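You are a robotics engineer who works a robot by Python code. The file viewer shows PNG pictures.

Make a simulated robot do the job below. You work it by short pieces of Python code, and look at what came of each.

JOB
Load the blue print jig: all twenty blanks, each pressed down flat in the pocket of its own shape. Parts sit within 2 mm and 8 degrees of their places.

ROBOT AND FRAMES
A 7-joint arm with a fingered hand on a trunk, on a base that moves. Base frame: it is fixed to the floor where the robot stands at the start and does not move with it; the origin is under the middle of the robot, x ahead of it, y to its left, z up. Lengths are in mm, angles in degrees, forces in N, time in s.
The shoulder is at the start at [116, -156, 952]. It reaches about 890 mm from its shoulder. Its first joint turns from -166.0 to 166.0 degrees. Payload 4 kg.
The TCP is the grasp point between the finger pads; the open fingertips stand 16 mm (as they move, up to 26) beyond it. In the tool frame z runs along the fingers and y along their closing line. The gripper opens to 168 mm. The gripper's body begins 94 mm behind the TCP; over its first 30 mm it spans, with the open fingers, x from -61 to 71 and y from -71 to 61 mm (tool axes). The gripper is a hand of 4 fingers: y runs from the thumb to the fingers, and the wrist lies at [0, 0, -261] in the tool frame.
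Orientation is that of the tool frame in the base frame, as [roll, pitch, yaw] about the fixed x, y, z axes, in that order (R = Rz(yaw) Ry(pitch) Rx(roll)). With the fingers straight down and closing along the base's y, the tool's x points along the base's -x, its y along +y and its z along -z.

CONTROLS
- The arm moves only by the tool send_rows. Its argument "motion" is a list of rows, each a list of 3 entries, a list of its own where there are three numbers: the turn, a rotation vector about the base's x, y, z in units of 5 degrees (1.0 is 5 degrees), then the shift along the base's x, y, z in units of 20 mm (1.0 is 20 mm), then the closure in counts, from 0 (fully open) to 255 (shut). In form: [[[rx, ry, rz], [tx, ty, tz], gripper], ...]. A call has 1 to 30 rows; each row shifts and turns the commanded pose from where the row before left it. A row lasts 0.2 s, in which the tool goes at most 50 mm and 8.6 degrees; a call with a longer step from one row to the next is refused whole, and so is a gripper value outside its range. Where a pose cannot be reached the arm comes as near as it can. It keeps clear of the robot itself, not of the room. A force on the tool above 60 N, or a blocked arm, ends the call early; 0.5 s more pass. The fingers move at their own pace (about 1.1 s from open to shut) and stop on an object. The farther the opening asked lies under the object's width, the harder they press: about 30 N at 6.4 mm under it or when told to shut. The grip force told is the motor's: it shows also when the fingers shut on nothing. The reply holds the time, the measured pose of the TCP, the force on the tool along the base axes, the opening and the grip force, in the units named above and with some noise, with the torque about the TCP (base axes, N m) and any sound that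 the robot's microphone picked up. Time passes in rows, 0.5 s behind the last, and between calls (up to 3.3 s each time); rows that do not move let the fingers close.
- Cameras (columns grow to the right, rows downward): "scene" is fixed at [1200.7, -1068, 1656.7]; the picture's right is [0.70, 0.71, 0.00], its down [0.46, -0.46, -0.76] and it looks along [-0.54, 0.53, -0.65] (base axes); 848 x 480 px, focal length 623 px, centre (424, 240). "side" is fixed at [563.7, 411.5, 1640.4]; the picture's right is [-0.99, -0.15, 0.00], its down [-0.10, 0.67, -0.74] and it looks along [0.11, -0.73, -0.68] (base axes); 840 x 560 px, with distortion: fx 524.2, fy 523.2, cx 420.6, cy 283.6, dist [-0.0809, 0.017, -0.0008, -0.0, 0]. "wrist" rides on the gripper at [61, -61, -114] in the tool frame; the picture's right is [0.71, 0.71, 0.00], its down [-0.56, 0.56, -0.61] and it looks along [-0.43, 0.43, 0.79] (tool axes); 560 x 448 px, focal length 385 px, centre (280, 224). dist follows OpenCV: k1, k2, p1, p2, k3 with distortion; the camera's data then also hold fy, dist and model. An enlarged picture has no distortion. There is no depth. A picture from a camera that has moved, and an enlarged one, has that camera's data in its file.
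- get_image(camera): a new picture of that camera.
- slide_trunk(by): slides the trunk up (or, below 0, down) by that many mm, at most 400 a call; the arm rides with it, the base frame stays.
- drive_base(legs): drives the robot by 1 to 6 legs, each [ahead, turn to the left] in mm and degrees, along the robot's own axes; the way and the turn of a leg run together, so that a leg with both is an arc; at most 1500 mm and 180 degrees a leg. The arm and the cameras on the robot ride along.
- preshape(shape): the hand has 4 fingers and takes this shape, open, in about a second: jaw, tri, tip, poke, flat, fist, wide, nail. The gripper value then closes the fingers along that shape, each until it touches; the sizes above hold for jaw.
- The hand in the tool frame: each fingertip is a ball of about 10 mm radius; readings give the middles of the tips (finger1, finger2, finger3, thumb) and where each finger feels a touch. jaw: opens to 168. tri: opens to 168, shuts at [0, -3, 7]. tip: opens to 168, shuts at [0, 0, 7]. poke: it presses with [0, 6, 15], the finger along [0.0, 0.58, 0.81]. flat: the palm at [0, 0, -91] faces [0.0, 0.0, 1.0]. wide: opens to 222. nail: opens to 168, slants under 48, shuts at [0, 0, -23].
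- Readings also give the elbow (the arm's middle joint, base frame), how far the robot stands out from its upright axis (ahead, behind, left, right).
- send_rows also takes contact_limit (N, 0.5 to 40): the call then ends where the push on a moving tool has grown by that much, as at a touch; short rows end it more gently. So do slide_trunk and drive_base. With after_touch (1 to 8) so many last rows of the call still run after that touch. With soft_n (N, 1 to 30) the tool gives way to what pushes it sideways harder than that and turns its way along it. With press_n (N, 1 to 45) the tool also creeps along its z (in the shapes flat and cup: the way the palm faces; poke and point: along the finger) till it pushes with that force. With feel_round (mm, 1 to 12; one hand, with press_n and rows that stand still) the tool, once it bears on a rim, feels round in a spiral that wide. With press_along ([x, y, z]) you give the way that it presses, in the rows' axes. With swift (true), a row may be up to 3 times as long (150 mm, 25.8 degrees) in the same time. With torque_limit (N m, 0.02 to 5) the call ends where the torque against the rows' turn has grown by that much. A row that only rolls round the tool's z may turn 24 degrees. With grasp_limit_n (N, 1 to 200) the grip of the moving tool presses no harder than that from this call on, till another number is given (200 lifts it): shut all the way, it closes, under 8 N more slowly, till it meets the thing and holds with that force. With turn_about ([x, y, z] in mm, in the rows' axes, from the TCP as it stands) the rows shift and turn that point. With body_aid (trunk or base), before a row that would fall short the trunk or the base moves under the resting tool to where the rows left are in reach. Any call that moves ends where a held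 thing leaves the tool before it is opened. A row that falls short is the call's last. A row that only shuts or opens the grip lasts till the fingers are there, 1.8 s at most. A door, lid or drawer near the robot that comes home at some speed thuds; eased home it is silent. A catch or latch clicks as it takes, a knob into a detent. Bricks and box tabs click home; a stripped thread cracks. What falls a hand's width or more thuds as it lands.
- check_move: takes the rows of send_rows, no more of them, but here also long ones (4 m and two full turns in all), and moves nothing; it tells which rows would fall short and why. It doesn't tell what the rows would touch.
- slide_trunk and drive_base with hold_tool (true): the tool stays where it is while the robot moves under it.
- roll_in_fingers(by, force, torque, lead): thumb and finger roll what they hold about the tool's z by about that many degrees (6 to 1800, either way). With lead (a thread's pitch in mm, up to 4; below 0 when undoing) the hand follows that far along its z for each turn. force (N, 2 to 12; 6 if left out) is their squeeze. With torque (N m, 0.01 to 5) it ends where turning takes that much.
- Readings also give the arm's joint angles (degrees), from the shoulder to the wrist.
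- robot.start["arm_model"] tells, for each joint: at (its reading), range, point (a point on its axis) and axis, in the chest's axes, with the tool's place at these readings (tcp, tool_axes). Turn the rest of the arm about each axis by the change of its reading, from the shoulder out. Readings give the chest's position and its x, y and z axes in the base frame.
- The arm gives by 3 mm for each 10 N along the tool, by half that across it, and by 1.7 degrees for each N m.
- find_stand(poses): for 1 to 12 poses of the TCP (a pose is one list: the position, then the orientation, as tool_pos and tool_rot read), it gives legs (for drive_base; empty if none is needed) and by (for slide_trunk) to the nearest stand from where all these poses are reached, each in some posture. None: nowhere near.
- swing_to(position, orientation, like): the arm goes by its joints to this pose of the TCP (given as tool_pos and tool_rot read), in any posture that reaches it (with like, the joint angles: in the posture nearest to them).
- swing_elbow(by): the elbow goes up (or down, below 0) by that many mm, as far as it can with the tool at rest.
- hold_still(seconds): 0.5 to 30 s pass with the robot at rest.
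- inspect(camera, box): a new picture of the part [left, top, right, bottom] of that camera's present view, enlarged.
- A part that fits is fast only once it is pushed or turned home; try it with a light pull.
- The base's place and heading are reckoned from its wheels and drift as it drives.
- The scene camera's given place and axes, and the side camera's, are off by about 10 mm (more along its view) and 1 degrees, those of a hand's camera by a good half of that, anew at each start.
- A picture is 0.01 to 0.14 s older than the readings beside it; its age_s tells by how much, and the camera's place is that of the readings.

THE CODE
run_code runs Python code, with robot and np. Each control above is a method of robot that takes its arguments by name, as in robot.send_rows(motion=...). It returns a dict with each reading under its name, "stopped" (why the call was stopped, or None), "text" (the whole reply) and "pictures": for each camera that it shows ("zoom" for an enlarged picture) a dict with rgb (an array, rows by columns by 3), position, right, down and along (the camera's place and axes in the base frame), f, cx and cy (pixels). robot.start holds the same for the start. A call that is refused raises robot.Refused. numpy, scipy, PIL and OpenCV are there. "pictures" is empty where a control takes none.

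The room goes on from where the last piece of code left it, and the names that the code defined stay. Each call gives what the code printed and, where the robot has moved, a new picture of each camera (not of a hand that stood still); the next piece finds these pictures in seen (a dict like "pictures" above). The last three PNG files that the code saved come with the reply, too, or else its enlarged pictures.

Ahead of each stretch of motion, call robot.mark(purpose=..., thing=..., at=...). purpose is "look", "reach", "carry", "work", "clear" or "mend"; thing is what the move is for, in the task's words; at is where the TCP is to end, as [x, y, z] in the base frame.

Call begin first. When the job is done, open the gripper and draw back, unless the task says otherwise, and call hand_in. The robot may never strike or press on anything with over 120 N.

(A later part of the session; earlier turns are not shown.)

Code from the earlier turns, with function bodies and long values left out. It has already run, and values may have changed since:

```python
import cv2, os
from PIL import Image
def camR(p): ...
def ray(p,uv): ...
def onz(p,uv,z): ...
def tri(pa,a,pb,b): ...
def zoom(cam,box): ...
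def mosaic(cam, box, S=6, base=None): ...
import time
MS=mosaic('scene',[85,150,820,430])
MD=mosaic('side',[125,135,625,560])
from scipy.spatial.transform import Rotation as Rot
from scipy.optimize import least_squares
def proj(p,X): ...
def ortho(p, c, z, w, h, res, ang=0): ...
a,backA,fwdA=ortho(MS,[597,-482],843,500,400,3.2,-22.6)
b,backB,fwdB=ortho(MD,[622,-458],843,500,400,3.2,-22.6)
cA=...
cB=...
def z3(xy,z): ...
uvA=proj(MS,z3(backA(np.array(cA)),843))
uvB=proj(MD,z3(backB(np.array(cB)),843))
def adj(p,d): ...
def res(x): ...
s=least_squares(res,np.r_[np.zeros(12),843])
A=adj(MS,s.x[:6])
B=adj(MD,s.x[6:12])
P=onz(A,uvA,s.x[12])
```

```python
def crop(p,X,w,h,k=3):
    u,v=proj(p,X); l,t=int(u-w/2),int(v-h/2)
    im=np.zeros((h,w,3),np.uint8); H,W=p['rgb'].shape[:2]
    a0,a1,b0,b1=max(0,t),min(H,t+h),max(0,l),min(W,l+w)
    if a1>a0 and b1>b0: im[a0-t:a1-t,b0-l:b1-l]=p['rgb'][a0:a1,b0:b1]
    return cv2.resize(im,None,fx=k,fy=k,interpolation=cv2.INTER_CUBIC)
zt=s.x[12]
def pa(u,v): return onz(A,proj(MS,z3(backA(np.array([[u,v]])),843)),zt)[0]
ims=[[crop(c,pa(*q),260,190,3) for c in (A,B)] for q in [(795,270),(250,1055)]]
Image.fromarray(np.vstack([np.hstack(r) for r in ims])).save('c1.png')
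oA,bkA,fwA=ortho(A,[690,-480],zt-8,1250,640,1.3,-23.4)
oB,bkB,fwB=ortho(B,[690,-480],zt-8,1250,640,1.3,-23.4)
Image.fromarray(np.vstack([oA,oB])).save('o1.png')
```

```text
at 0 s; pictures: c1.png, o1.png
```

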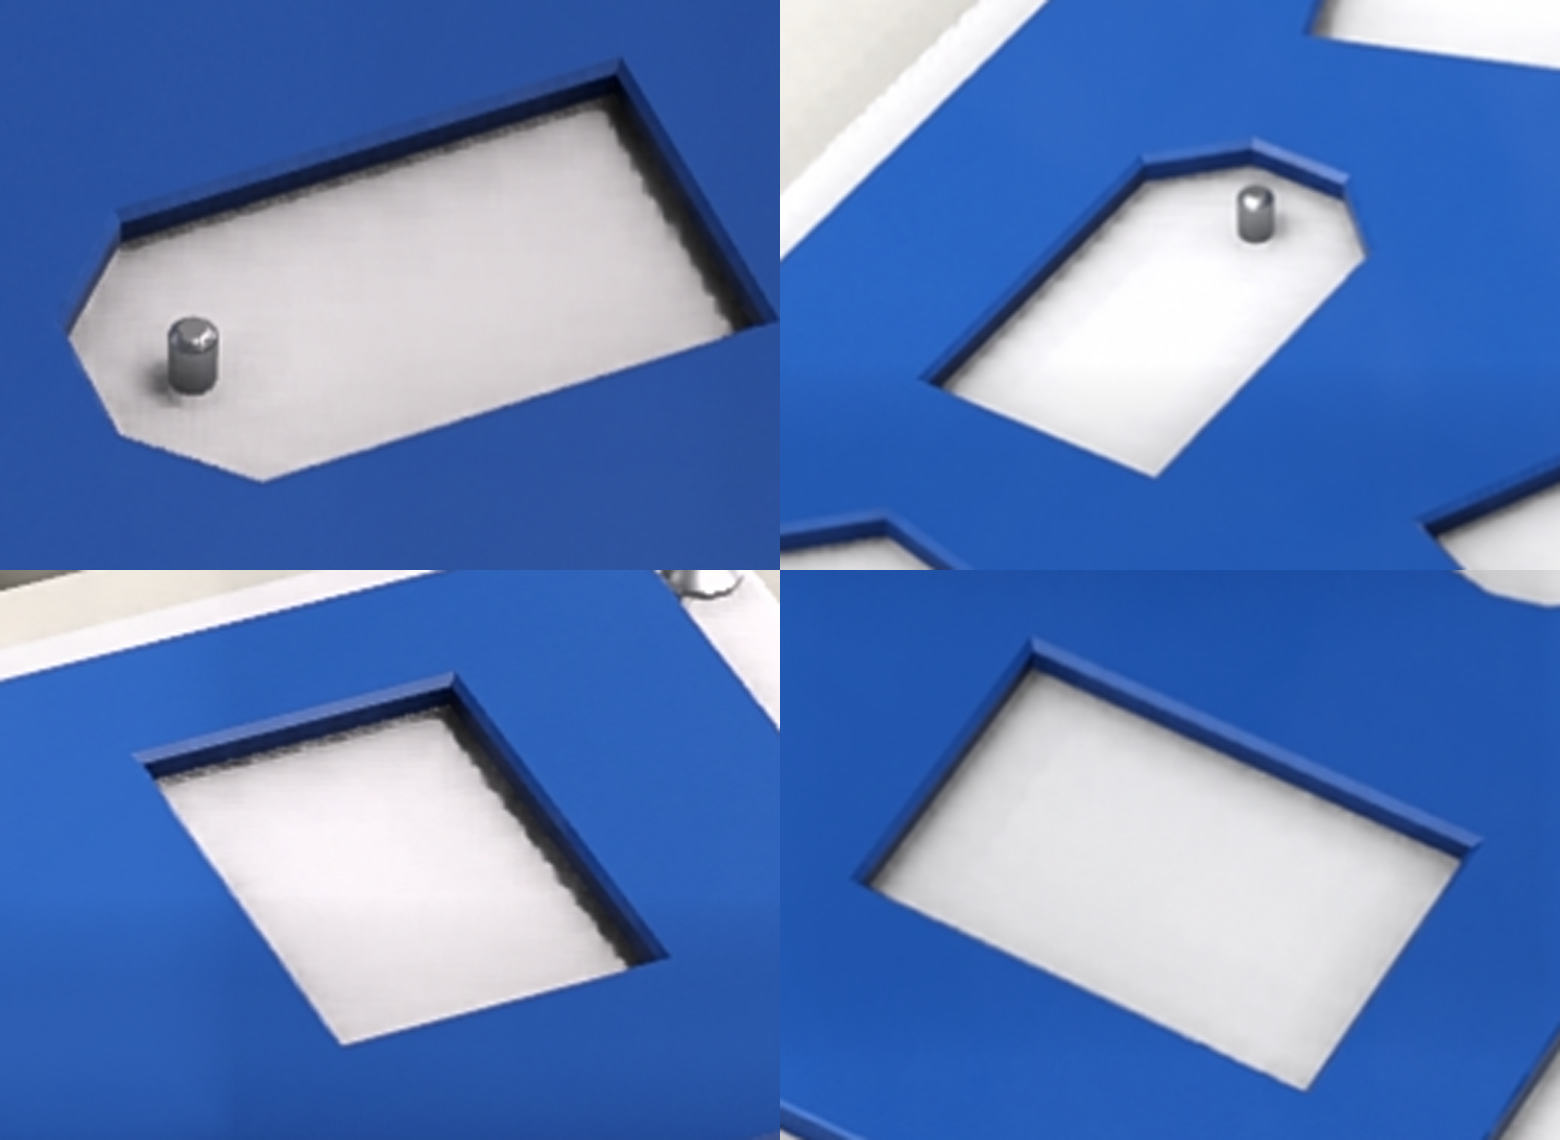

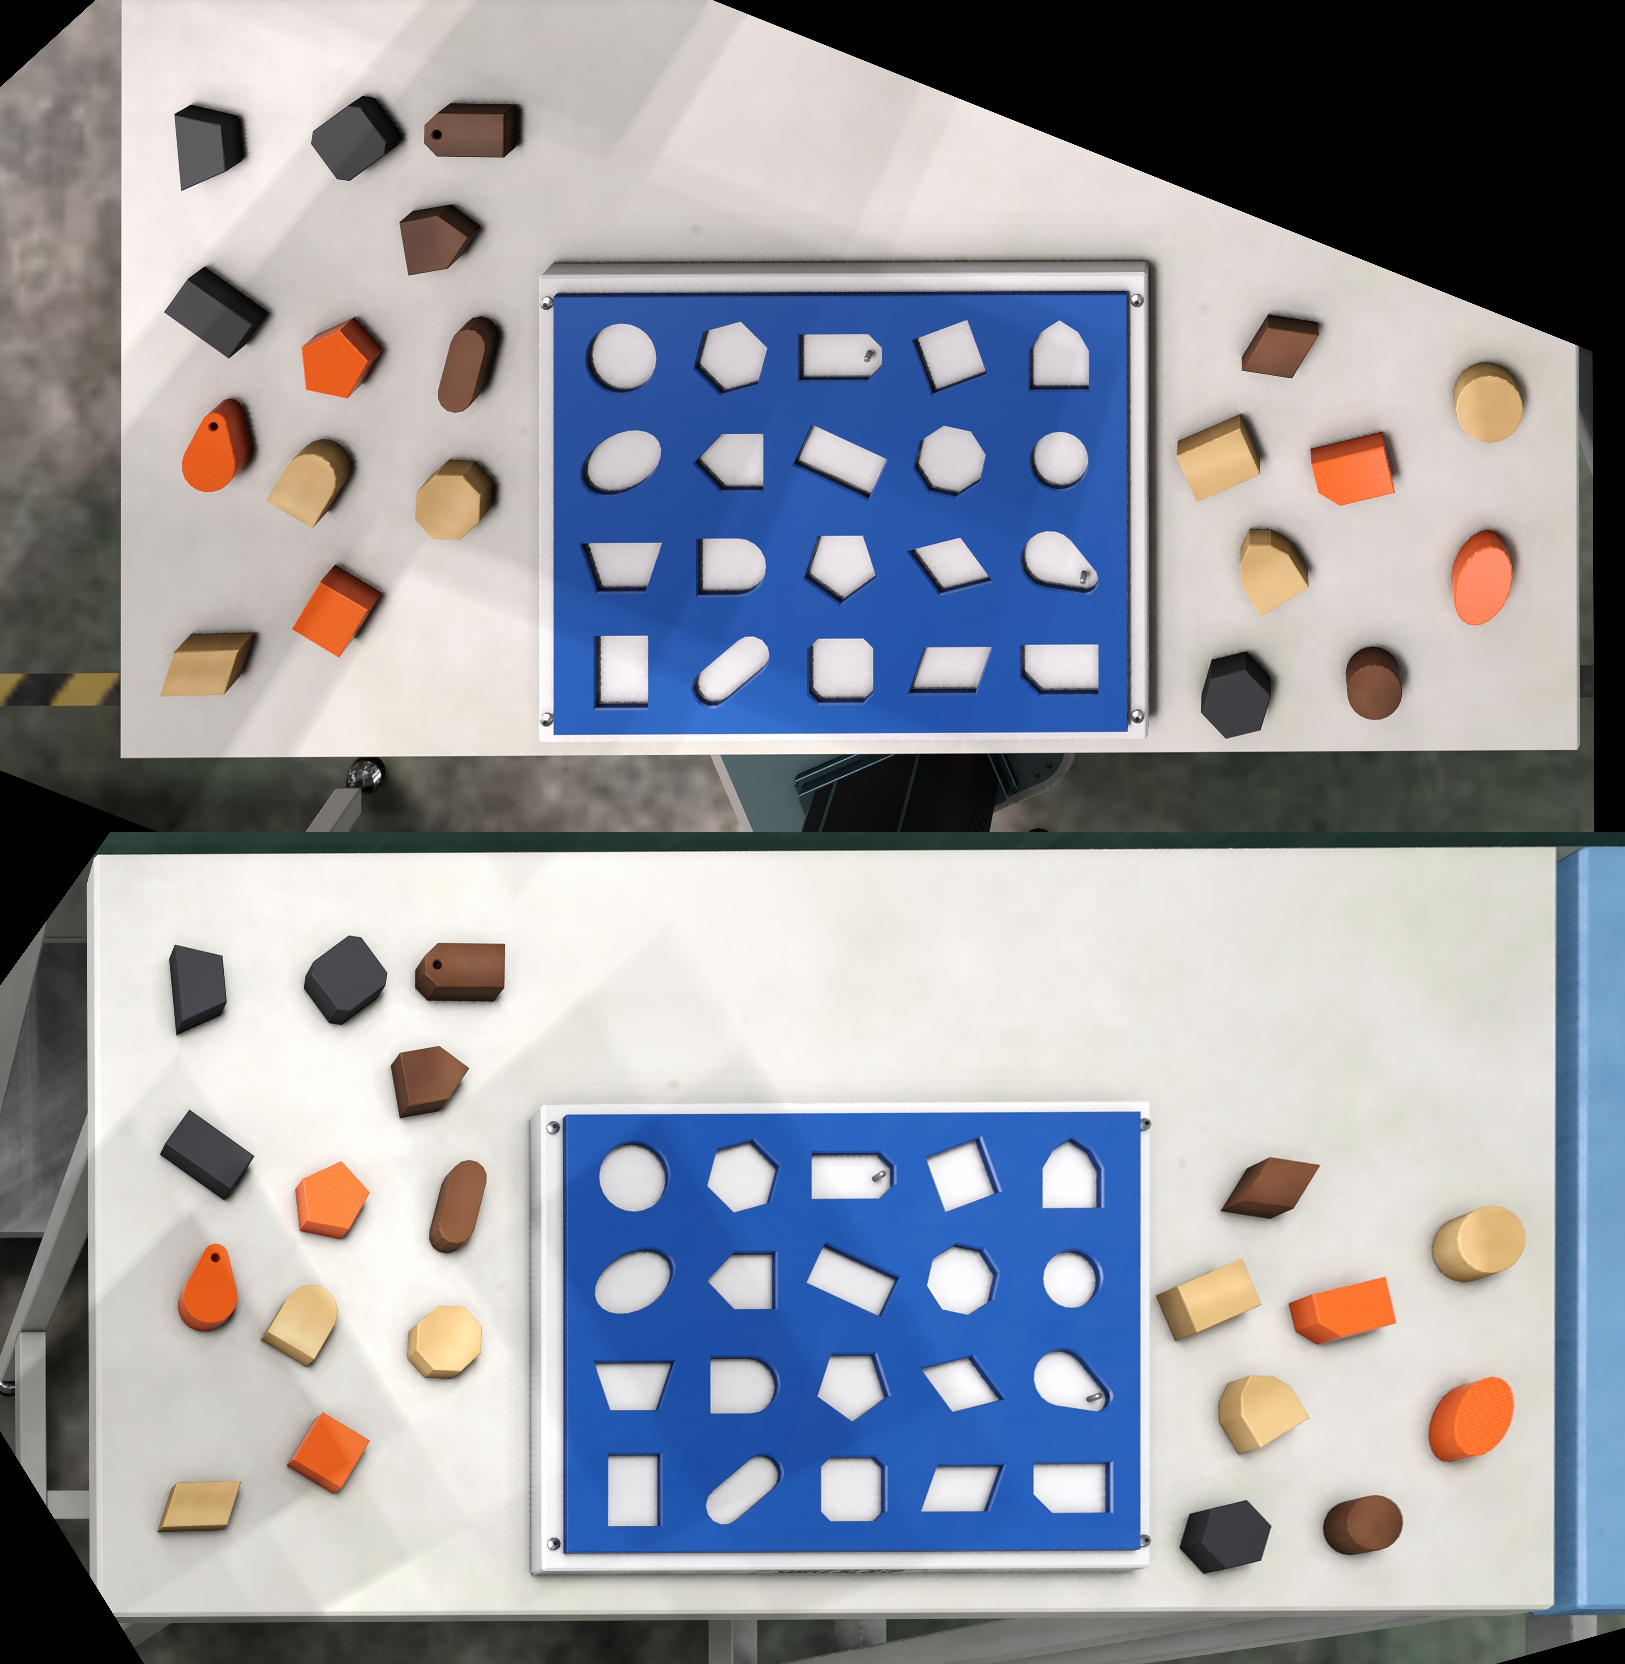

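```python
from scipy.spatial import ConvexHull
from scipy.ndimage import map_coordinates, gaussian_filter1d
def circ(r,n=48,c=(0,0),a0=0,a1=360,end=False,ry=None):
    a=np.radians(np.linspace(a0,a1,n,endpoint=end)); return np.stack([c[0]+r*np.cos(a),c[1]+(ry or r)*np.sin(a)],1)
def outline(name,q):
    if name in('disc','coin'): return circ(q[0])
    if name=='hexagon': return circ(q[0],6)
    if name=='octagon': return circ(q[0],8)
    if name=='pentagon': return circ(q[0],5)
    if name=='square': w=q[0]/2; return np.array([[w,-w],[w,w],[-w,w],[-w,-w]])
    if name in('rect','bar'): w,h=q[0]/2,q[1]/2; return np.array([[w,-h],[w,h],[-w,h],[-w,-h]])
    if name=='tag': w,h=q[0]/2,q[1]/2; return np.array([[w-q[2],-h],[w,-h+q[3]],[w,h-q[3]],[w-q[2],h],[-w,h],[-w,-h]])
    if name=='shield': w,h=q[0]/2,q[1]/2; return np.array([[q[2],-h],[q[3],-q[4]],[w,0],[q[3],q[4]],[q[2],h],[-w,h],[-w,-h]])
    if name=='ellipse': return circ(q[0],48,ry=q[1])
    if name=='house': w,h=q[0]/2,q[1]/2; return np.array([[q[2],-h],[w,0],[q[2],h],[-w,h],[-w,-h]])
    if name=='trapezoid': return np.array([[q[1]/2,-q[2]/2],[q[0]/2,q[2]/2],[-q[0]/2,q[2]/2],[-q[1]/2,-q[2]/2]])
    if name=='dee': w,h=q[0]/2,q[1]/2; return np.vstack([circ(h,21,(w-h,0),-90,90,True),[[-w,h],[-w,-h]]])
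    if name=='rhombus': return np.array([[q[0]/2,0],[0,q[1]/2],[-q[0]/2,0],[0,-q[1]/2]])
    if name=='drop':
        L,r1,r2=q; d=L-r1-r2; a=np.degrees(np.arccos((r1-r2)/d))
        return np.vstack([circ(r2,11,(L/2-r2,0),-a,a,True),circ(r1,27,(-L/2+r1,0),a,360-a,True)])
    if name=='stadium': w,h=q[0]/2,q[1]/2; return np.vstack([circ(h,15,(w-h,0),-90,90,True),circ(h,15,(h-w,0),90,270,True)])
    if name=='chamsq': w,h,c=q[0]/2,q[1]/2,q[2]; return np.array([[w-c,-h],[w,c-h],[w,h-c],[w-c,h],[c-w,h],[-w,h-c],[-w,c-h],[c-w,-h]])
    if name=='para': w,h,s_=q[0]/2,q[1]/2,q[2]/2; return np.array([[w-s_,-h],[w+s_,h],[-w+s_,h],[-w-s_,-h]])
    if name=='cutrect': w,h=q[0]/2,q[1]/2; return np.array([[w,-h],[w,h],[-w,h],[-w,-h+q[3]],[-w+q[2],-h]])
def lines(V):
    E=np.roll(V,-1,0)-V; L=np.linalg.norm(E,axis=1); N=np.stack([E[:,1],-E[:,0]],1)/L[:,None]
    return N,(N*V).sum(1),L
def offs(V,o):
    N,d,L=lines(V); Np=np.roll(N,1,0); return V+o*(N+Np)/(1+(N*Np).sum(1))[:,None]
def sdist(V,P):
    N,d,L=lines(V); return (P@N.T-d).max(1)
def R2(a): a=np.radians(a); return np.array([[np.cos(a),-np.sin(a)],[np.sin(a),np.cos(a)]])
def place2(V,pose): return V@R2(pose[2]).T+pose[:2]
def unplace2(P,pose): return (P-pose[:2])@R2(pose[2])
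def samples(V,step=1.2,trim=1.2):
    N,d,L=lines(V); out=[];nn=[]
    for i in range(len(V)):
        a,b=V[i],V[(i+1)%len(V)]
        sharp0=N[i]@N[i-1]<0.93; sharp1=N[i]@N[(i+1)%len(V)]<0.93
        s0=trim if sharp0 else step/2; s1=L[i]-(trim if sharp1 else step/2)
        n=max(1,int((s1-s0)/step)+1)
        ts=np.linspace(s0,s1,n) if n>1 else [L[i]/2]
        for t in ts: out.append(a+(b-a)*t/L[i]); nn.append(N[i])
    return np.array(out),np.array(nn)
# jig frame J: x to the right, y away from the robot, z up from the blue plate's top
Pc=P[:4].mean(0); angJ=-23.1-90
RJ=Rot.from_euler('z',angJ,degrees=True).as_matrix()
def toJ(p):
    q=dict(p); q['position']=RJ.T@(np.array(p['position'])-Pc)
    q['right'],q['down'],q['along']=camR(p)@RJ; return q
AJ,BJ=toJ(A),toJ(B)
def pix2J(u,v): return (RJ.T@(np.r_[bkA(np.array([u,v])),zt]-Pc))[:2]
SH={ # params, blank px, blank angle, cell (col,row from far), pocket angle
'disc':([25],(1490,408),0,(0,0),0),'hexagon':([27],(1236,702),15,(1,0),15),'tag':([60,33,9,9],(464,134),180,(2,0),0),'square':([42],(331,618),57,(3,0),20),'shield':([52,43,2,16,13],(1272,577),122,(4,0),90),
'ellipse':([31,20.5],(1479,585),75,(0,1),30),'house':([50,41,5],(435,243),10,(1,1),180),'bar':([60,31],(209,318),-36,(2,1),-25),'octagon':([26],(449,505),10,(3,1),10),'coin':([21],(1375,691),0,(4,1),0),
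'trapezoid':([58,36,36],(200,149),94.5,(0,2),0),'dee':([50,41],(303,487),60,(1,2),0),'pentagon':([27],(334,364),6,(2,2),-90),'rhombus':([65,44],(1281,351),24.4,(3,2),-20),'drop':([62,21,9],(210,452),82,(4,2),-30),
'rect':([54,38],(1219,464),22.5,(0,3),90),'stadium':([65,27],(462,370),73,(1,3),40),'chamsq':([48,48,7],(349,143),37,(2,3),0),'para':([49,34,13],(200,673),2,(3,3),0),'cutrect':([57,37,13,13],(1353,478),13,(4,3),0)}
names=list(SH)
Q={n:np.array(SH[n][0],float) for n in names}
BP={n:np.r_[pix2J(*SH[n][1]),SH[n][2]-0.3] for n in names}
PP={n:np.r_[(SH[n][3][0]-2)*84.2,(1.5-SH[n][3][1])*80.5,SH[n][4]] for n in names}
def orthoJ(p,c,z,w,h,res): return ortho(p,c,z,w,h,res,90)
def drawpoly(img,uv,col=(0,255,0),th=1,closed=True):
    cv2.polylines(img,[np.round(np.asarray(uv)*16).astype(np.int32)],closed,col,th,cv2.LINE_AA,4)
def sheet(cams,poses,z,off=0,ns=None,res=3.6,size=84,cols=5,zs=None):
    tiles=[]
    for n in ns or names:
        for c in cams:
            im,bk,fw=orthoJ(c,poses[n][:2],z,size,size,res); im=im.copy()
            drawpoly(im,fw(place2(offs(outline(n,Q[n]),off),poses[n])))
            cv2.putText(im,n,(3,14),0,0.5,(255,0,255),1); tiles.append(im)
    while len(tiles)%cols: tiles.append(tiles[0]*0)
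    return np.vstack([np.hstack(tiles[i:i+cols]) for i in range(0,len(tiles),cols)])
Image.fromarray(sheet([AJ],BP,-8)).save('s1.png')
Image.fromarray(sheet([AJ],PP,0,1.5)).save('s2.png')
```

```text
at 0 s; pictures: s1.png, s2.png
```

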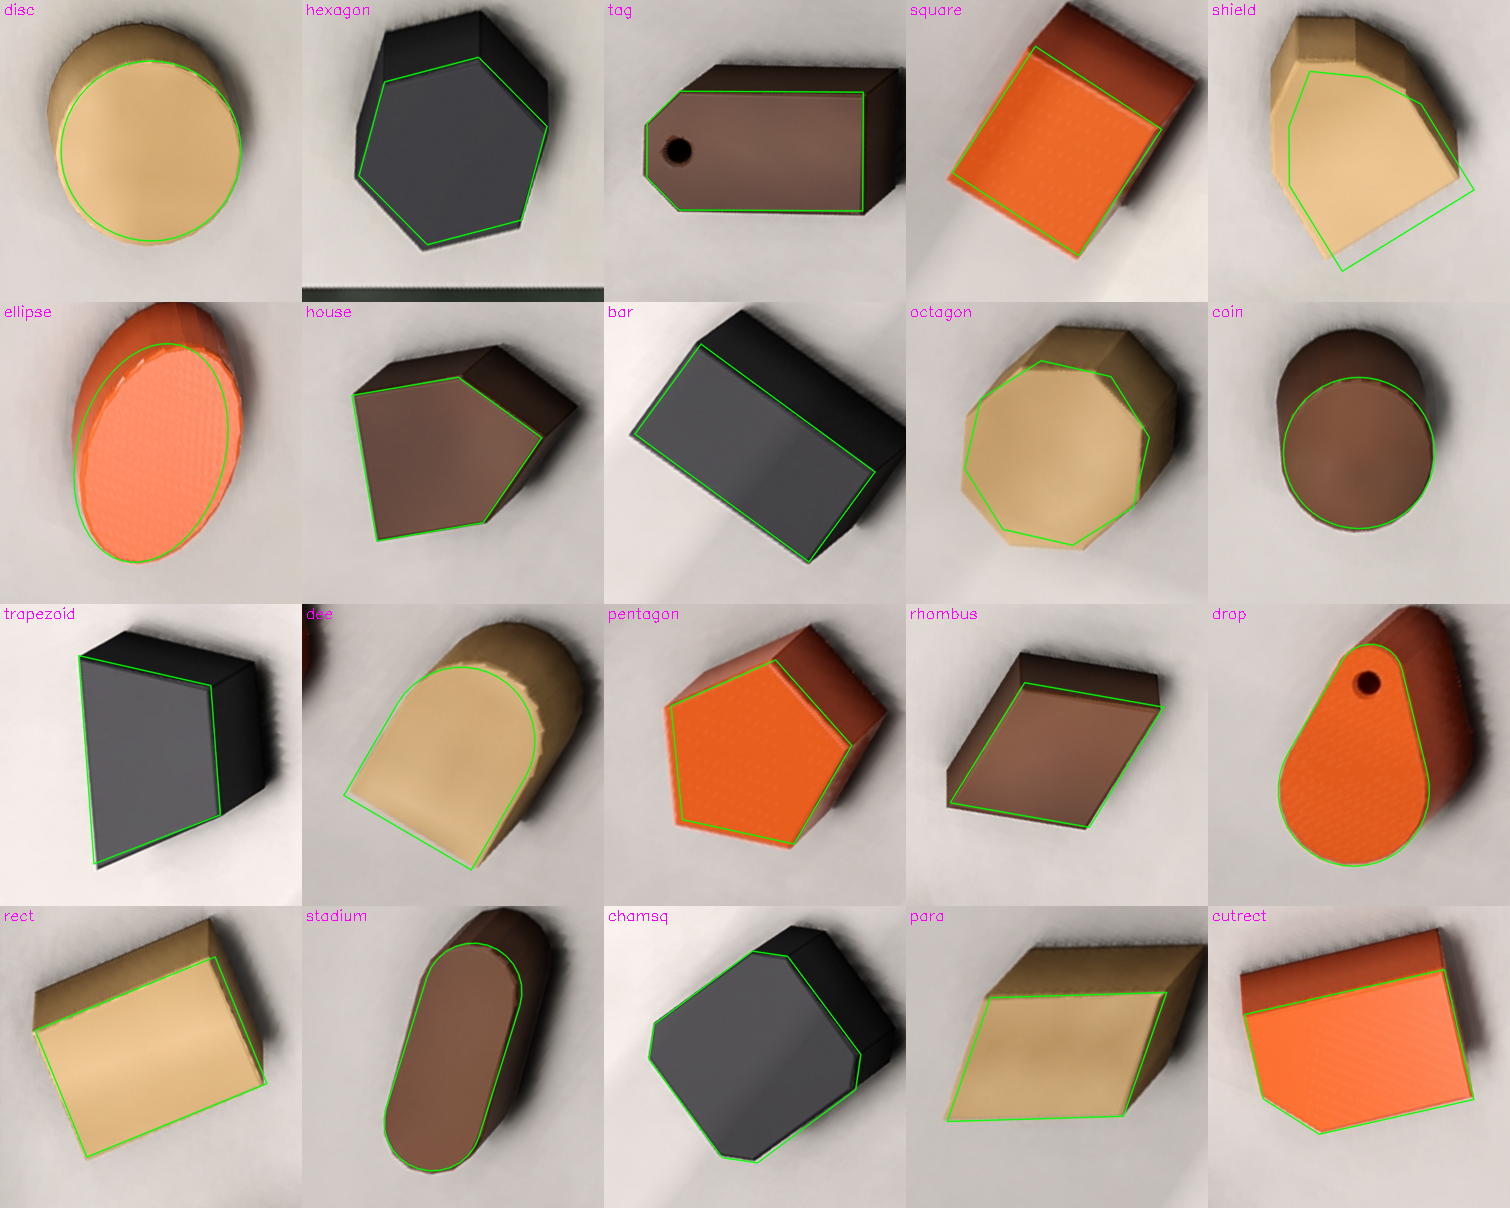

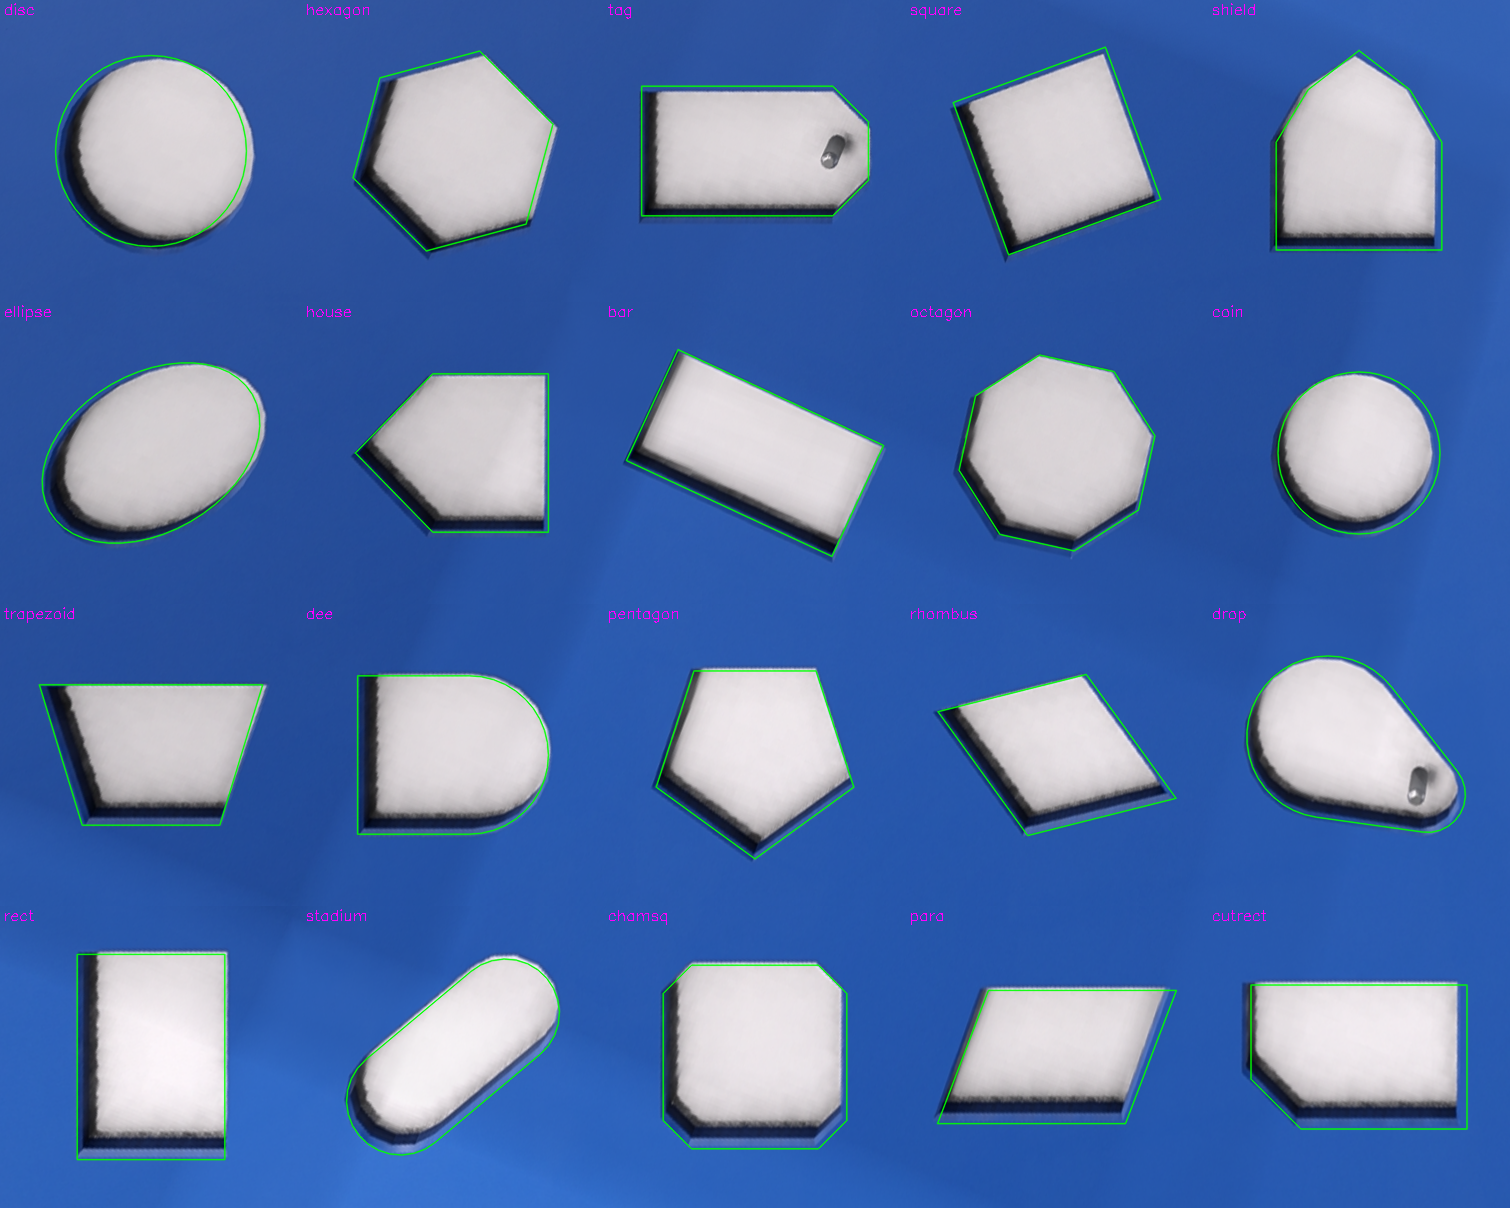

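```python
def fimg(p):
    if '_f' not in p: p['_f']=cv2.GaussianBlur(p['rgb'],(0,0),0.6).astype(np.float32)
    return p['_f']
def findedge(p,X,N,rng,minc=6,mode=None,info=False):
    # X: 3D points, N: 3D outward normals (in the plane). rng in mm. returns uv, strength
    uv=proj(p,X); T=np.stack([-N[:,1],N[:,0],0*N[:,0]],1)
    t=proj(p,X+T*0.5)-uv; t/=np.linalg.norm(t,axis=1)[:,None]
    n=np.stack([t[:,1],-t[:,0]],1); dn=proj(p,X+N)-uv
    sg=np.sign((dn*n).sum(1)); n*=sg[:,None]; sc=np.abs((dn*n).sum(1))
    Rr=max(2.0,rng*np.median(sc)); ss=np.arange(-Rr-2,Rr+2.01,0.25)
    img=fimg(p); prof=0
    for k in(-1,0,1):
        pts=(uv[:,None,:]+ss[None,:,None]*n[:,None,:]+k*t[:,None,:]-0.5).astype(np.float32)
        prof=prof+cv2.remap(img,pts[...,0],pts[...,1],cv2.INTER_LINEAR,borderMode=cv2.BORDER_REPLICATE)/3
    g=gaussian_filter1d(prof,2.0,axis=1,order=1)*4
    if mode is None: m=np.linalg.norm(g,axis=2)
    else: m=np.clip(g@np.array(mode,float),0,None)
    pk=np.zeros_like(m,bool); pk[:,1:-1]=(m[:,1:-1]>=m[:,2:])&(m[:,1:-1]>m[:,:-2])
    w=m*pk*np.exp(-0.5*(ss/Rr)**2)*(np.abs(ss)<=Rr)
    i=w.argmax(1).clip(1,len(ss)-2); r=np.arange(len(X))
    a,b,c=m[r,i-1],m[r,i],m[r,i+1]; d=np.clip(0.5*(a-c)/np.minimum(a-2*b+c,-1e-6),-1,1)
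    s_=ss[i]+d*0.25
    H,W=img.shape[:2]
    ok=(w[r,i]>0)&(b>minc)&(uv[:,0]>4)&(uv[:,0]<W-4)&(uv[:,1]>4)&(uv[:,1]<H-4)
    out=uv+s_[:,None]*n
    if info:
        ii=np.clip(i-10,0,len(ss)-1); io=np.clip(i+10,0,len(ss)-1)
        return out,ok,b,prof[r,ii],prof[r,io]
    return out,ok,b
def facing(p,X,N):
    v=np.array(p['position'])-X; return (v[:,:2]*N[:,:2]).sum(1)/v[:,2]
G=dict(ztop=-8.,zbot=-22.,o1=1.8,o0=0.5,hc=1.8)
cams={'A':AJ,'B':BJ}
def measure(rng,far=False):
    obs=[]
    for n in names:
        V=outline(n,Q[n])
        for cn,c in cams.items():
            S,N=samples(V,1.5,1.5); Pw=place2(S,BP[n]); Nw=z3(N@R2(BP[n][2]).T,0)
            f=facing(c,z3(Pw,G['ztop']),Nw)
            for typ,sel,z in(('top',f<-0.12,G['ztop']),('topin',f>0.3,G['ztop']),('bot',f>0.3,G['zbot'])):
                if sel.sum()==0: continue
                uv,ok,st=findedge(c,z3(Pw[sel],z),Nw[sel],rng,8)
                if ok.sum(): obs.append((n,cn,typ,uv[ok]))
            S,N=samples(offs(V,G['o1']),1.5,2); Pw=place2(S,PP[n]); Nw=z3(N@R2(PP[n][2]).T,0)
            f=facing(c,z3(Pw,0),Nw)
            sel=f>0.2
            uv,ok,st=findedge(c,z3(Pw[sel],0),Nw[sel],rng+0.5,15,mode=[-1,0,0])
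            obs.append((n,cn,'near',uv[ok],f[sel][ok]))
            if far:
                sel=f<-0.3
                uv,ok,st=findedge(c,z3(Pw[sel],0),Nw[sel],0.7,2.5)
                if ok.sum(): obs.append((n,cn,'rim',uv[ok]))
                S,N=samples(offs(V,G['o0']),1.5,2); Pw=place2(S,PP[n]); Nw=z3(N@R2(PP[n][2]).T,0)
                f=facing(c,z3(Pw,0),Nw); sel=f<-0.3
                uv,ok,st=findedge(c,z3(Pw[sel],-G['hc']),Nw[sel],0.7,4,mode=[0,0,1])
                if ok.sum(): obs.append((n,cn,'low',uv[ok]))
    return obs
def obsres(o,c,V,bp,pp,g):
    typ=o[2]
    if typ in('top','topin'): return sdist(V,unplace2(onz(c,o[3],g['ztop'])[:,:2],bp))-g.get('b_'+typ,0)
    if typ=='bot': return sdist(V,unplace2(onz(c,o[3],g['zbot'])[:,:2],bp))
    if typ=='rim': return sdist(V,unplace2(onz(c,o[3],0)[:,:2],pp))-g['o1']
    if typ=='low': return sdist(V,unplace2(onz(c,o[3],-g['hc'])[:,:2],pp))-g['o0']
    if typ=='near':
        d=sdist(V,unplace2(onz(c,o[3],0)[:,:2],pp))
        return d-np.minimum(g['o1'],g['o0']+g['hc']*o[4])-g.get('b_near',0)
def fitlocal(obs):
    for n in names:
        oo=[o for o in obs if o[0]==n]; k=len(Q[n]); x0=np.r_[Q[n],BP[n],PP[n]]
        def f(x):
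            V=outline(n,x[:k]); return np.concatenate([obsres(o,cams[o[1]],V,x[k:k+3],x[k+3:],G) for o in oo]+[(x-x0)*0.05])
        x=least_squares(f,x0,loss='soft_l1',f_scale=0.3).x
        Q[n],BP[n],PP[n]=x[:k],x[k:k+3],x[k+3:]
BP['shield']+=[-4,3.5,0]; BP['ellipse']+=[2.5,-0.5,0]; BP['octagon']+=[-1.5,-2,10]
for rng in(3,2,1.5):
    obs=measure(rng); fitlocal(obs)
Image.fromarray(sheet([AJ],BP,-8)).save('s1.png')
Image.fromarray(sheet([BJ],BP,-8)).save('s2.png')
for n in names: print(n,np.round(Q[n],1),np.round(BP[n],1),np.round(PP[n],1))
```

```text
disc [25.5] [497.9  71.6 -12.7] [-166.8  119.1   -0. ]
hexagon [27.5] [ 300.4 -155.4   13.9] [-83.3 119.   14.7]
tag [61.1 32.2  9.3  9.3] [-290.9  286.5  179.7] [  0.  119.1   0.2]
square [42.4] [-395.1  -84.9   58.5] [ 83.6 118.9  19.7]
shield [50.5 43.5  2.8 17.3 13.1] [325.2 -54.7 122.1] [167.  119.9  90. ]
ellipse [31.4 20.5] [491.4 -65.2  65.7] [-167.1   39.5   29.9]
house [49.9 40.7  5.7] [-312.8  203.1    9.8] [-85.1  39.5 179.8]
bar [60.7 30.5] [-488.5  146.1  -34.6] [ -0.4  39.5 -25. ]
octagon [26.3] [-304.7   -0.4   20. ] [83.1 39.5  9.7]
coin [20.9] [ 407.3 -146.5    6.8] [166.6  39.3  10.4]
trapezoid [58.5 34.9 35.1] [-493.4  275.5   95.5] [-1.674e+02 -4.030e+01 -1.000e-01]
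dee [49.3 41.7] [-413.8   16.8   59.4] [-83.7 -40.2  -0.2]
pentagon [27.5] [-392.2  109.9    6.5] [ -0.6 -40.3 -90.2]
rhombus [62.6 43.6] [336.4 115.6  23.1] [ 82.7 -40.2 -19.3]
drop [60.6 20.5  9.1] [-487.5   43.2   84.2] [167.1 -40.7 -29.7]
rect [52.9 38.1] [288.4  28.7  23.2] [-167.8 -119.8   89.7]
stadium [64.2 27. ] [-293.6  104.7   75.9] [ -84.4 -119.8   40. ]
chamsq [47.5 47.3  7. ] [-379.5  281.4   36.4] [  -0.9 -119.9   -0.2]
para [49.5 32.7 12. ] [-497.2 -126.7    1.9] [  82.5 -119.9    0.5]
cutrect [58.8 36.3 13.9 14. ] [392.1  18.2  13.6] [ 166.6 -119.9    0. ]
at 0 s; pictures: s1.png, s2.png
```

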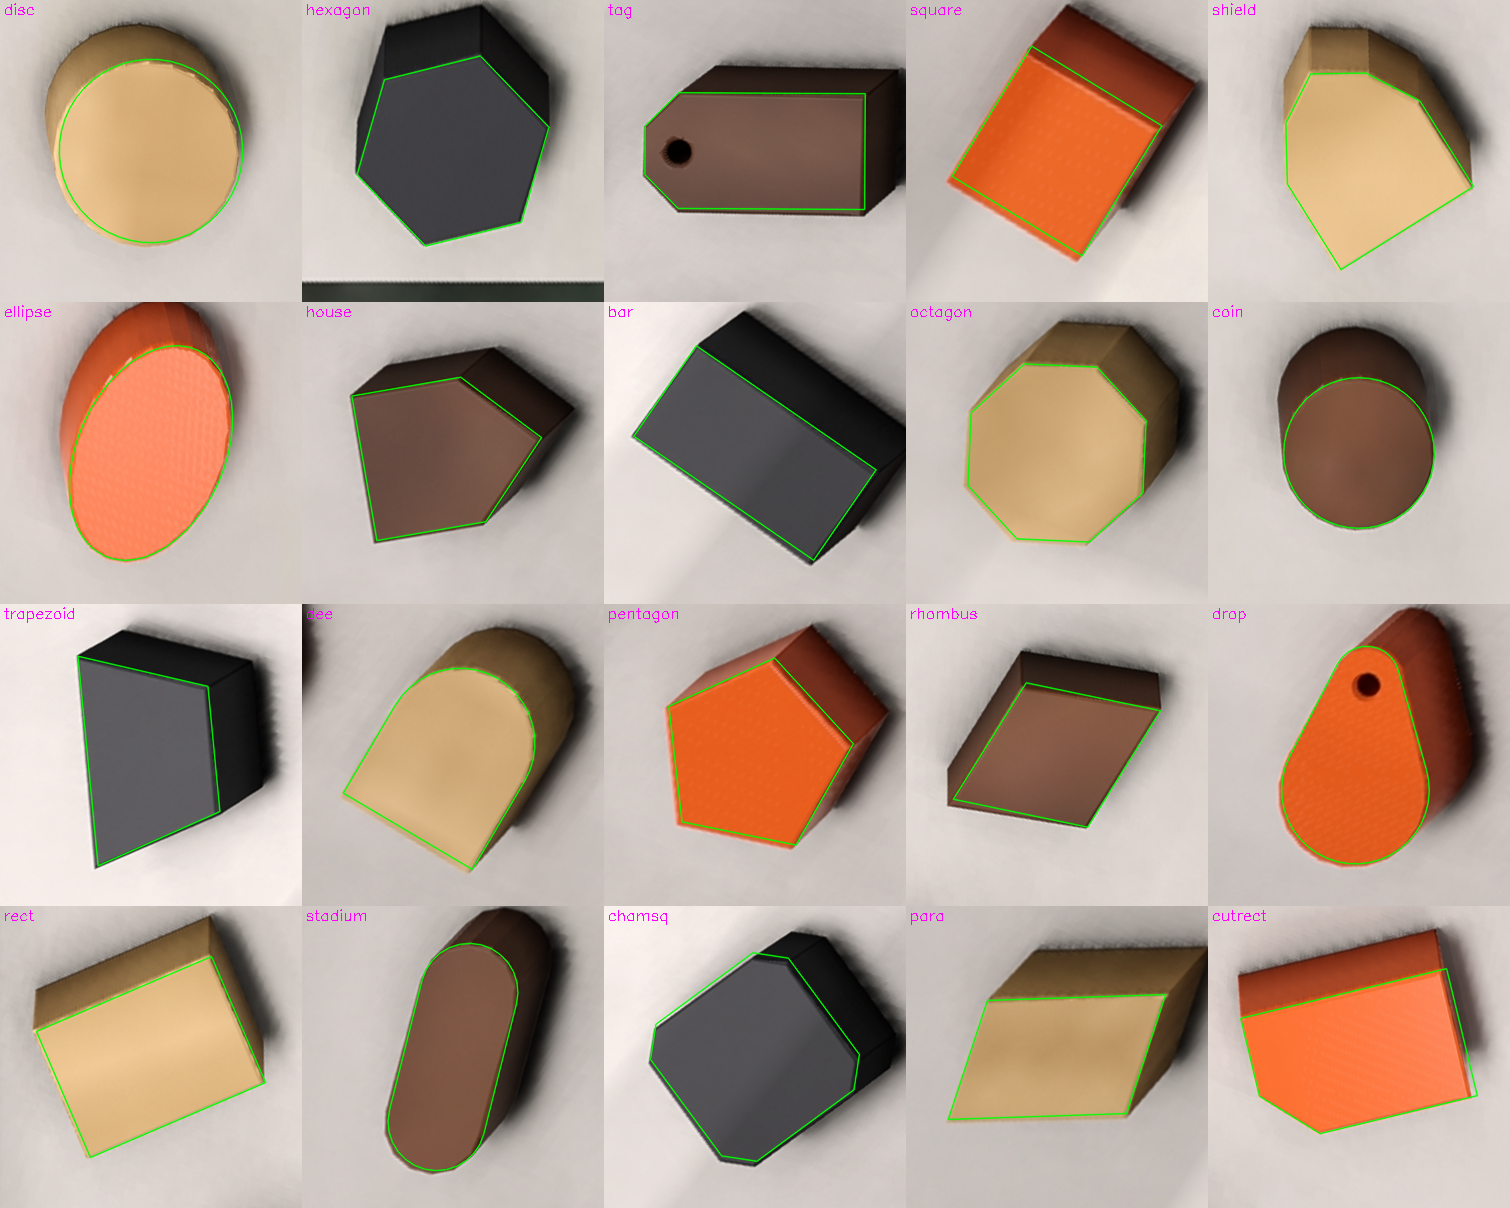

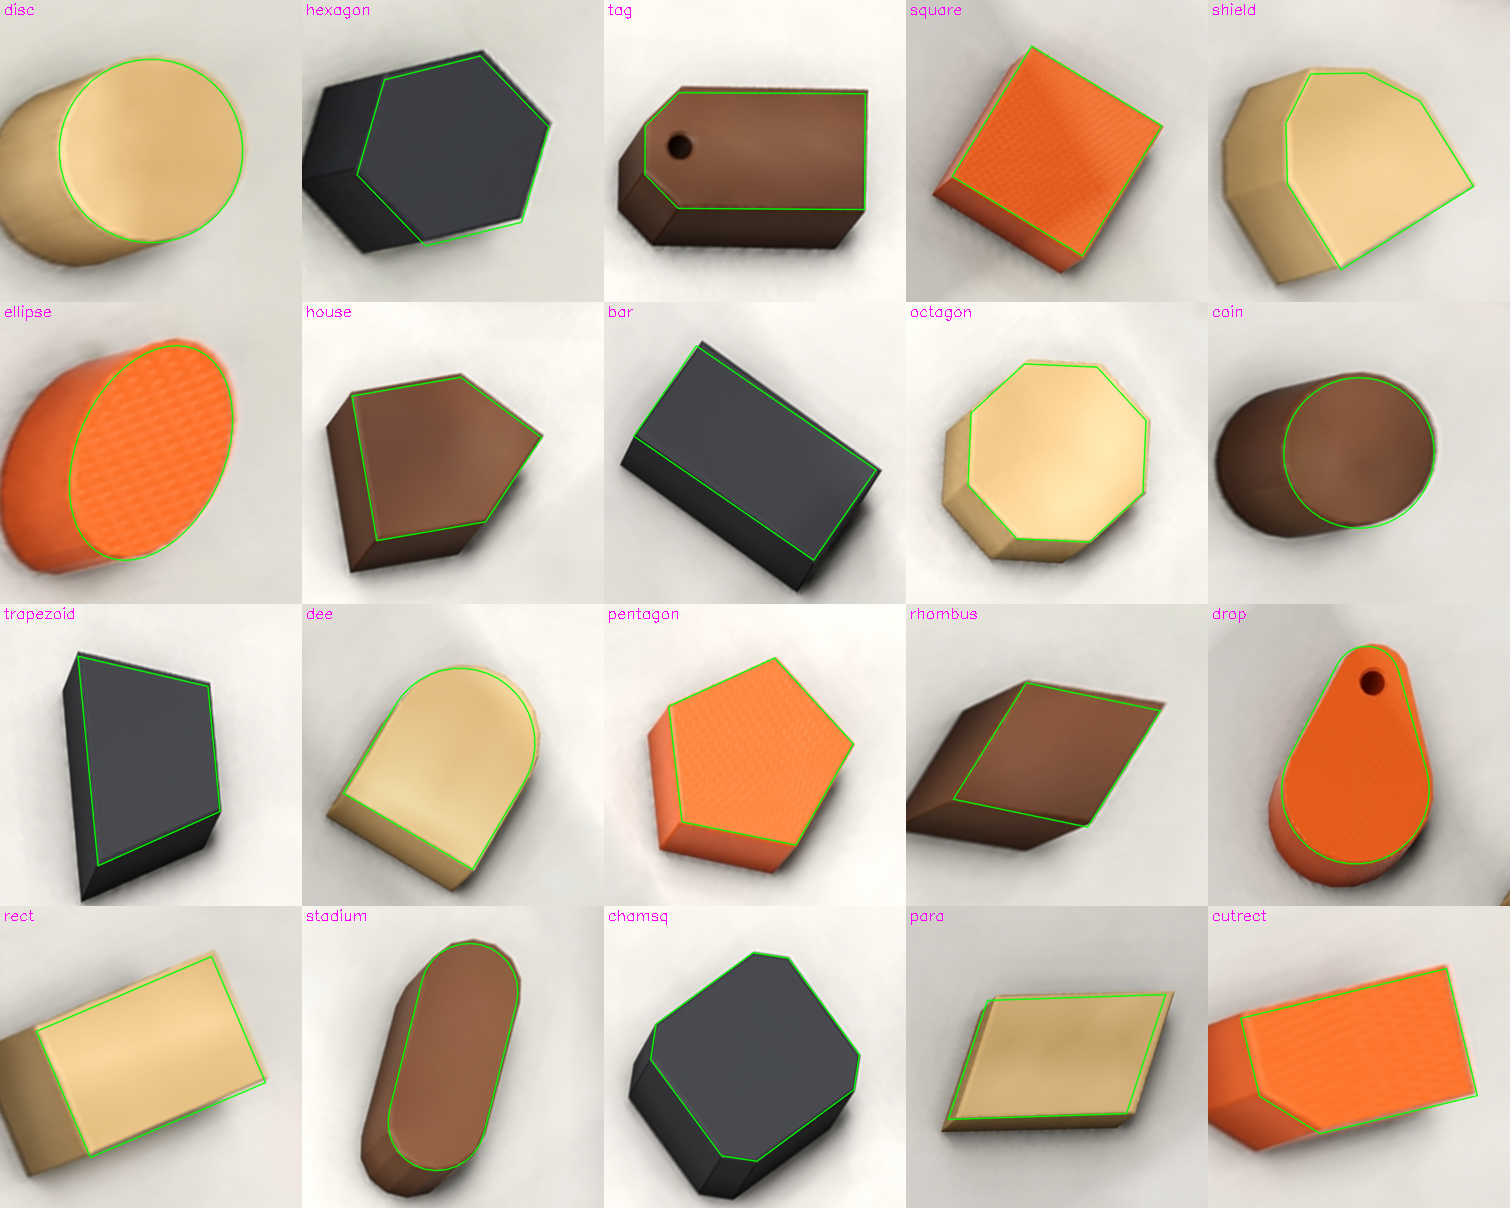

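```python
from scipy.sparse import lil_matrix
def fitglobal(obs,gk,fixB=False):
    idx={}; x0=[0,0, 0,0,0,0,0,0]+[G.get(k,0) for k in gk]; ng=len(x0)
    for n in names:
        idx[n]=len(x0); x0+=list(Q[n])+list(BP[n])+list(PP[n])
    x0=np.array(x0,float)
    def unpack(x):
        c={'A':adj(cams['A'],np.r_[0,0,0,x[0],x[1],0]),'B':adj(cams['B'],x[2:8])}
        g=dict(G); g.update(zip(gk,x[8:ng])); return c,g
    def parts(x,only=None):
        c,g=unpack(x); out=[]; Vs={}
        for o in obs:
            n=o[0]; i=idx[n]; k=len(Q[n])
            if n not in Vs: Vs[n]=outline(n,x[i:i+k])
            out.append(obsres(o,c[o[1]],Vs[n],x[i+k:i+k+3],x[i+k+3:i+k+6],g)*WT[o[2]])
        return out
    f=lambda x: np.concatenate(parts(x)+[(x-x0)*0.02])
    ls=[len(r) for r in parts(x0)]; S=lil_matrix((sum(ls)+len(x0),len(x0)),dtype=int); r=0
    for o,l in zip(obs,ls):
        S[r:r+l,:ng]=1; S[r:r+l,idx[o[0]]:idx[o[0]]+len(Q[o[0]])+6]=1; r+=l
    for j in range(len(x0)): S[r+j,j]=1
    from scipy.optimize._numdiff import approx_derivative
    x=x0.copy()
    for it in range(5):
        r0=f(x); J=approx_derivative(f,x,method='2-point',abs_step=1e-3,sparsity=S.tocsr())
        w=1/(1+(r0/0.3)**2); w[-len(x0):]=1
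        H=(J.T@J.multiply(w[:,None])).toarray(); x=x-np.linalg.solve(H,J.T@(w*r0))
    c,g=unpack(x); rr=parts(x); cams.update(c); G.update(g)
    for n in names:
        i=idx[n];k=len(Q[n]); Q[n],BP[n],PP[n]=x[i:i+k],x[i+k:i+k+3],x[i+k+3:i+k+6]
    st={}
    for o,r in zip(obs,rr): st.setdefault((o[1],o[2]),[]).append(r/WT[o[2]])
    print(np.round(x[:8],2),{k:round(float(v),2) for k,v in G.items()})
    print({k:(len(np.concatenate(v)),round(float(np.median(np.concatenate(v))),2),round(float(1.48*np.median(np.abs(np.concatenate(v)))),2)) for k,v in st.items()})
WT=dict(top=1,topin=0.5,bot=0.6,near=1,rim=0.7,low=0.7)
t0=time.time()
fitglobal(measure(1.8),['ztop','zbot','o1','b_topin'])
fitglobal(measure(1.2),['ztop','zbot','o1','b_topin'])
for i in range(3): fitglobal(measure(1.0,True),['ztop','zbot','o1','o0','hc','b_topin'])
print(time.time()-t0)
for n in names: print(n,np.round(Q[n],1),np.round(BP[n],1).tolist(),np.round(PP[n],1).tolist())
Image.fromarray(sheet([cams['A']],PP,0,G['o1'])).save('s1.png')
Image.fromarray(sheet([cams['B']],PP,0,G['o1'])).save('s2.png')
```

```text
[ 0.16 -0.15  4.71 11.4  -1.46 -0.25 -0.   -0.16] {'ztop': -7.78, 'zbot': -20.96, 'o1': 2.15, 'o0': 0.5, 'hc': 1.8, 'b_topin': -0.08}
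{('A', 'top'): (946, -0.02, 0.08), ('A', 'topin'): (809, -0.1, 0.39), ('A', 'bot'): (733, -0.03, 0.13), ('A', 'near'): (872, 0.02, 0.07), ('B', 'top'): (860, 0.02, 0.08), ('B', 'topin'): (729, 0.11, 0.31), ('B', 'bot'): (738, 0.0, 0.07), ('B', 'near'): (930, 0.0, 0.06)}
[ 0.02 -0.01  0.43  0.94 -0.21 -0.01  0.   -0.01] {'ztop': -7.85, 'zbot': -20.96, 'o1': 2.27, 'o0': 0.5, 'hc': 1.8, 'b_topin': -0.11}
{('A', 'top'): (958, -0.02, 0.08), ('A', 'topin'): (825, -0.09, 0.37), ('A', 'bot'): (718, -0.03, 0.09), ('A', 'near'): (882, 0.02, 0.07), ('B', 'top'): (940, 0.01, 0.07), ('B', 'topin'): (738, 0.12, 0.33), ('B', 'bot'): (748, 0.01, 0.06), ('B', 'near'): (952, 0.0, 0.06)}
[ 0.    0.    0.68  0.91 -0.14  0.   -0.01 -0.  ] {'ztop': -7.26, 'zbot': -20.42, 'o1': 1.68, 'o0': 0.64, 'hc': 1.08, 'b_topin': -0.06}
{('A', 'top'): (954, -0.02, 0.07), ('A', 'topin'): (816, -0.07, 0.36), ('A', 'bot'): (719, -0.03, 0.08), ('A', 'near'): (852, 0.01, 0.06), ('A', 'low'): (837, -0.0, 0.05), ('B', 'top'): (941, 0.01, 0.07), ('B', 'topin'): (736, 0.1, 0.33), ('B', 'bot'): (748, 0.01, 0.07), ('B', 'near'): (900, 0.0, 0.06), ('B', 'low'): (871, 0.0, 0.07), ('B', 'rim'): (144, -0.0, 0.06), ('A', 'rim'): (6, 0.03, 0.05)}
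[ 0.    0.    0.01  0.02 -0.03  0.   -0.    0.  ] {'ztop': -7.22, 'zbot': -20.39, 'o1': 1.65, 'o0': 0.64, 'hc': 1.05, 'b_topin': -0.05}
{('A', 'top'): (954, -0.02, 0.07), ('A', 'topin'): (811, -0.07, 0.35), ('A', 'bot'): (719, -0.03, 0.08), ('A', 'near'): (865, 0.02, 0.06), ('A', 'rim'): (863, 0.01, 0.05), ('A', 'low'): (841, -0.0, 0.05), ('B', 'top'): (938, 0.01, 0.07), ('B', 'topin'): (736, 0.1, 0.33), ('B', 'bot'): (748, 0.01, 0.07), ('B', 'near'): (921, -0.0, 0.05), ('B', 'rim'): (831, -0.01, 0.07), ('B', 'low'): (875, 0.0, 0.06)}
[ 0.   -0.    0.01 -0.01 -0.    0.    0.    0.  ] {'ztop': -7.22, 'zbot': -20.38, 'o1': 1.65, 'o0': 0.64, 'hc': 1.05, 'b_topin': -0.05}
{('A', 'top'): (953, -0.02, 0.07), ('A', 'topin'): (808, -0.07, 0.35), ('A', 'bot'): (716, -0.03, 0.08), ('A', 'near'): (864, 0.02, 0.06), ('A', 'rim'): (863, 0.01, 0.06), ('A', 'low'): (840, -0.0, 0.05), ('B', 'top'): (938, 0.01, 0.07), ('B', 'topin'): (736, 0.1, 0.32), ('B', 'bot'): (748, 0.01, 0.08), ('B', 'near'): (921, -0.0, 0.05), ('B', 'rim'): (827, -0.01, 0.07), ('B', 'low'): (875, 0.0, 0.06)}
37.53034210205078
disc [25.5] [498.2, 75.2, -5.8] [-162.6, 124.2, 0.1]
hexagon [27.5] [302.5, -148.7, 13.3] [-79.6, 123.9, 14.9]
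tag [61.  33.3  9.8  9.8] [-286.1, 290.5, 178.8] [3.5, 123.7, -0.1]
square [42.3] [-389.7, -78.4, 58.6] [86.6, 123.5, 19.8]
shield [51.3 43.5  3.  16.8 13.8] [326.9, -49.1, 121.0] [169.6, 124.2, 89.8]
ellipse [31.4 20.6] [492.5, -59.9, 67.4] [-162.9, 45.1, 29.8]
house [50.1 41.3  5.4] [-307.8, 207.9, 9.5] [-81.3, 44.8, 179.8]
bar [61.1 31.4] [-481.8, 151.7, -35.8] [3.2, 44.6, -25.1]
octagon [26.6] [-299.4, 6.2, 19.0] [86.3, 44.4, 9.8]
coin [21.] [408.9, -140.5, 4.1] [169.4, 44.1, 23.3]
trapezoid [59.  35.4 35.3] [-487.3, 280.1, 95.1] [-163.1, -34.1, -0.2]
dee [50.1 41.3] [-407.7, 23.3, 58.8] [-79.6, -34.3, -0.1]
pentagon [27.5] [-386.9, 115.2, 6.1] [3.0, -34.5, -90.2]
rhombus [64.8 43.2] [337.9, 119.6, 24.3] [86.1, -34.8, -20.1]
drop [60.8 20.6  9.7] [-480.6, 49.7, 82.3] [170.1, -35.5, -30.1]
rect [53.3 38.4] [290.0, 34.0, 22.9] [-163.4, -113.2, 89.8]
stadium [64.6 27.4] [-288.6, 110.3, 75.3] [-80.3, -113.4, 39.9]
chamsq [47.2 47.2  6.9] [-374.2, 284.9, 36.2] [2.8, -113.7, -0.2]
para [49.2 33.5 11.8] [-489.5, -118.6, 1.3] [85.9, -113.9, -0.2]
cutrect [57.2 36.3 13.8 13.8] [393.3, 23.2, 13.2] [169.0, -114.1, -0.1]
at 0 s; pictures: s1.png, s2.png
```

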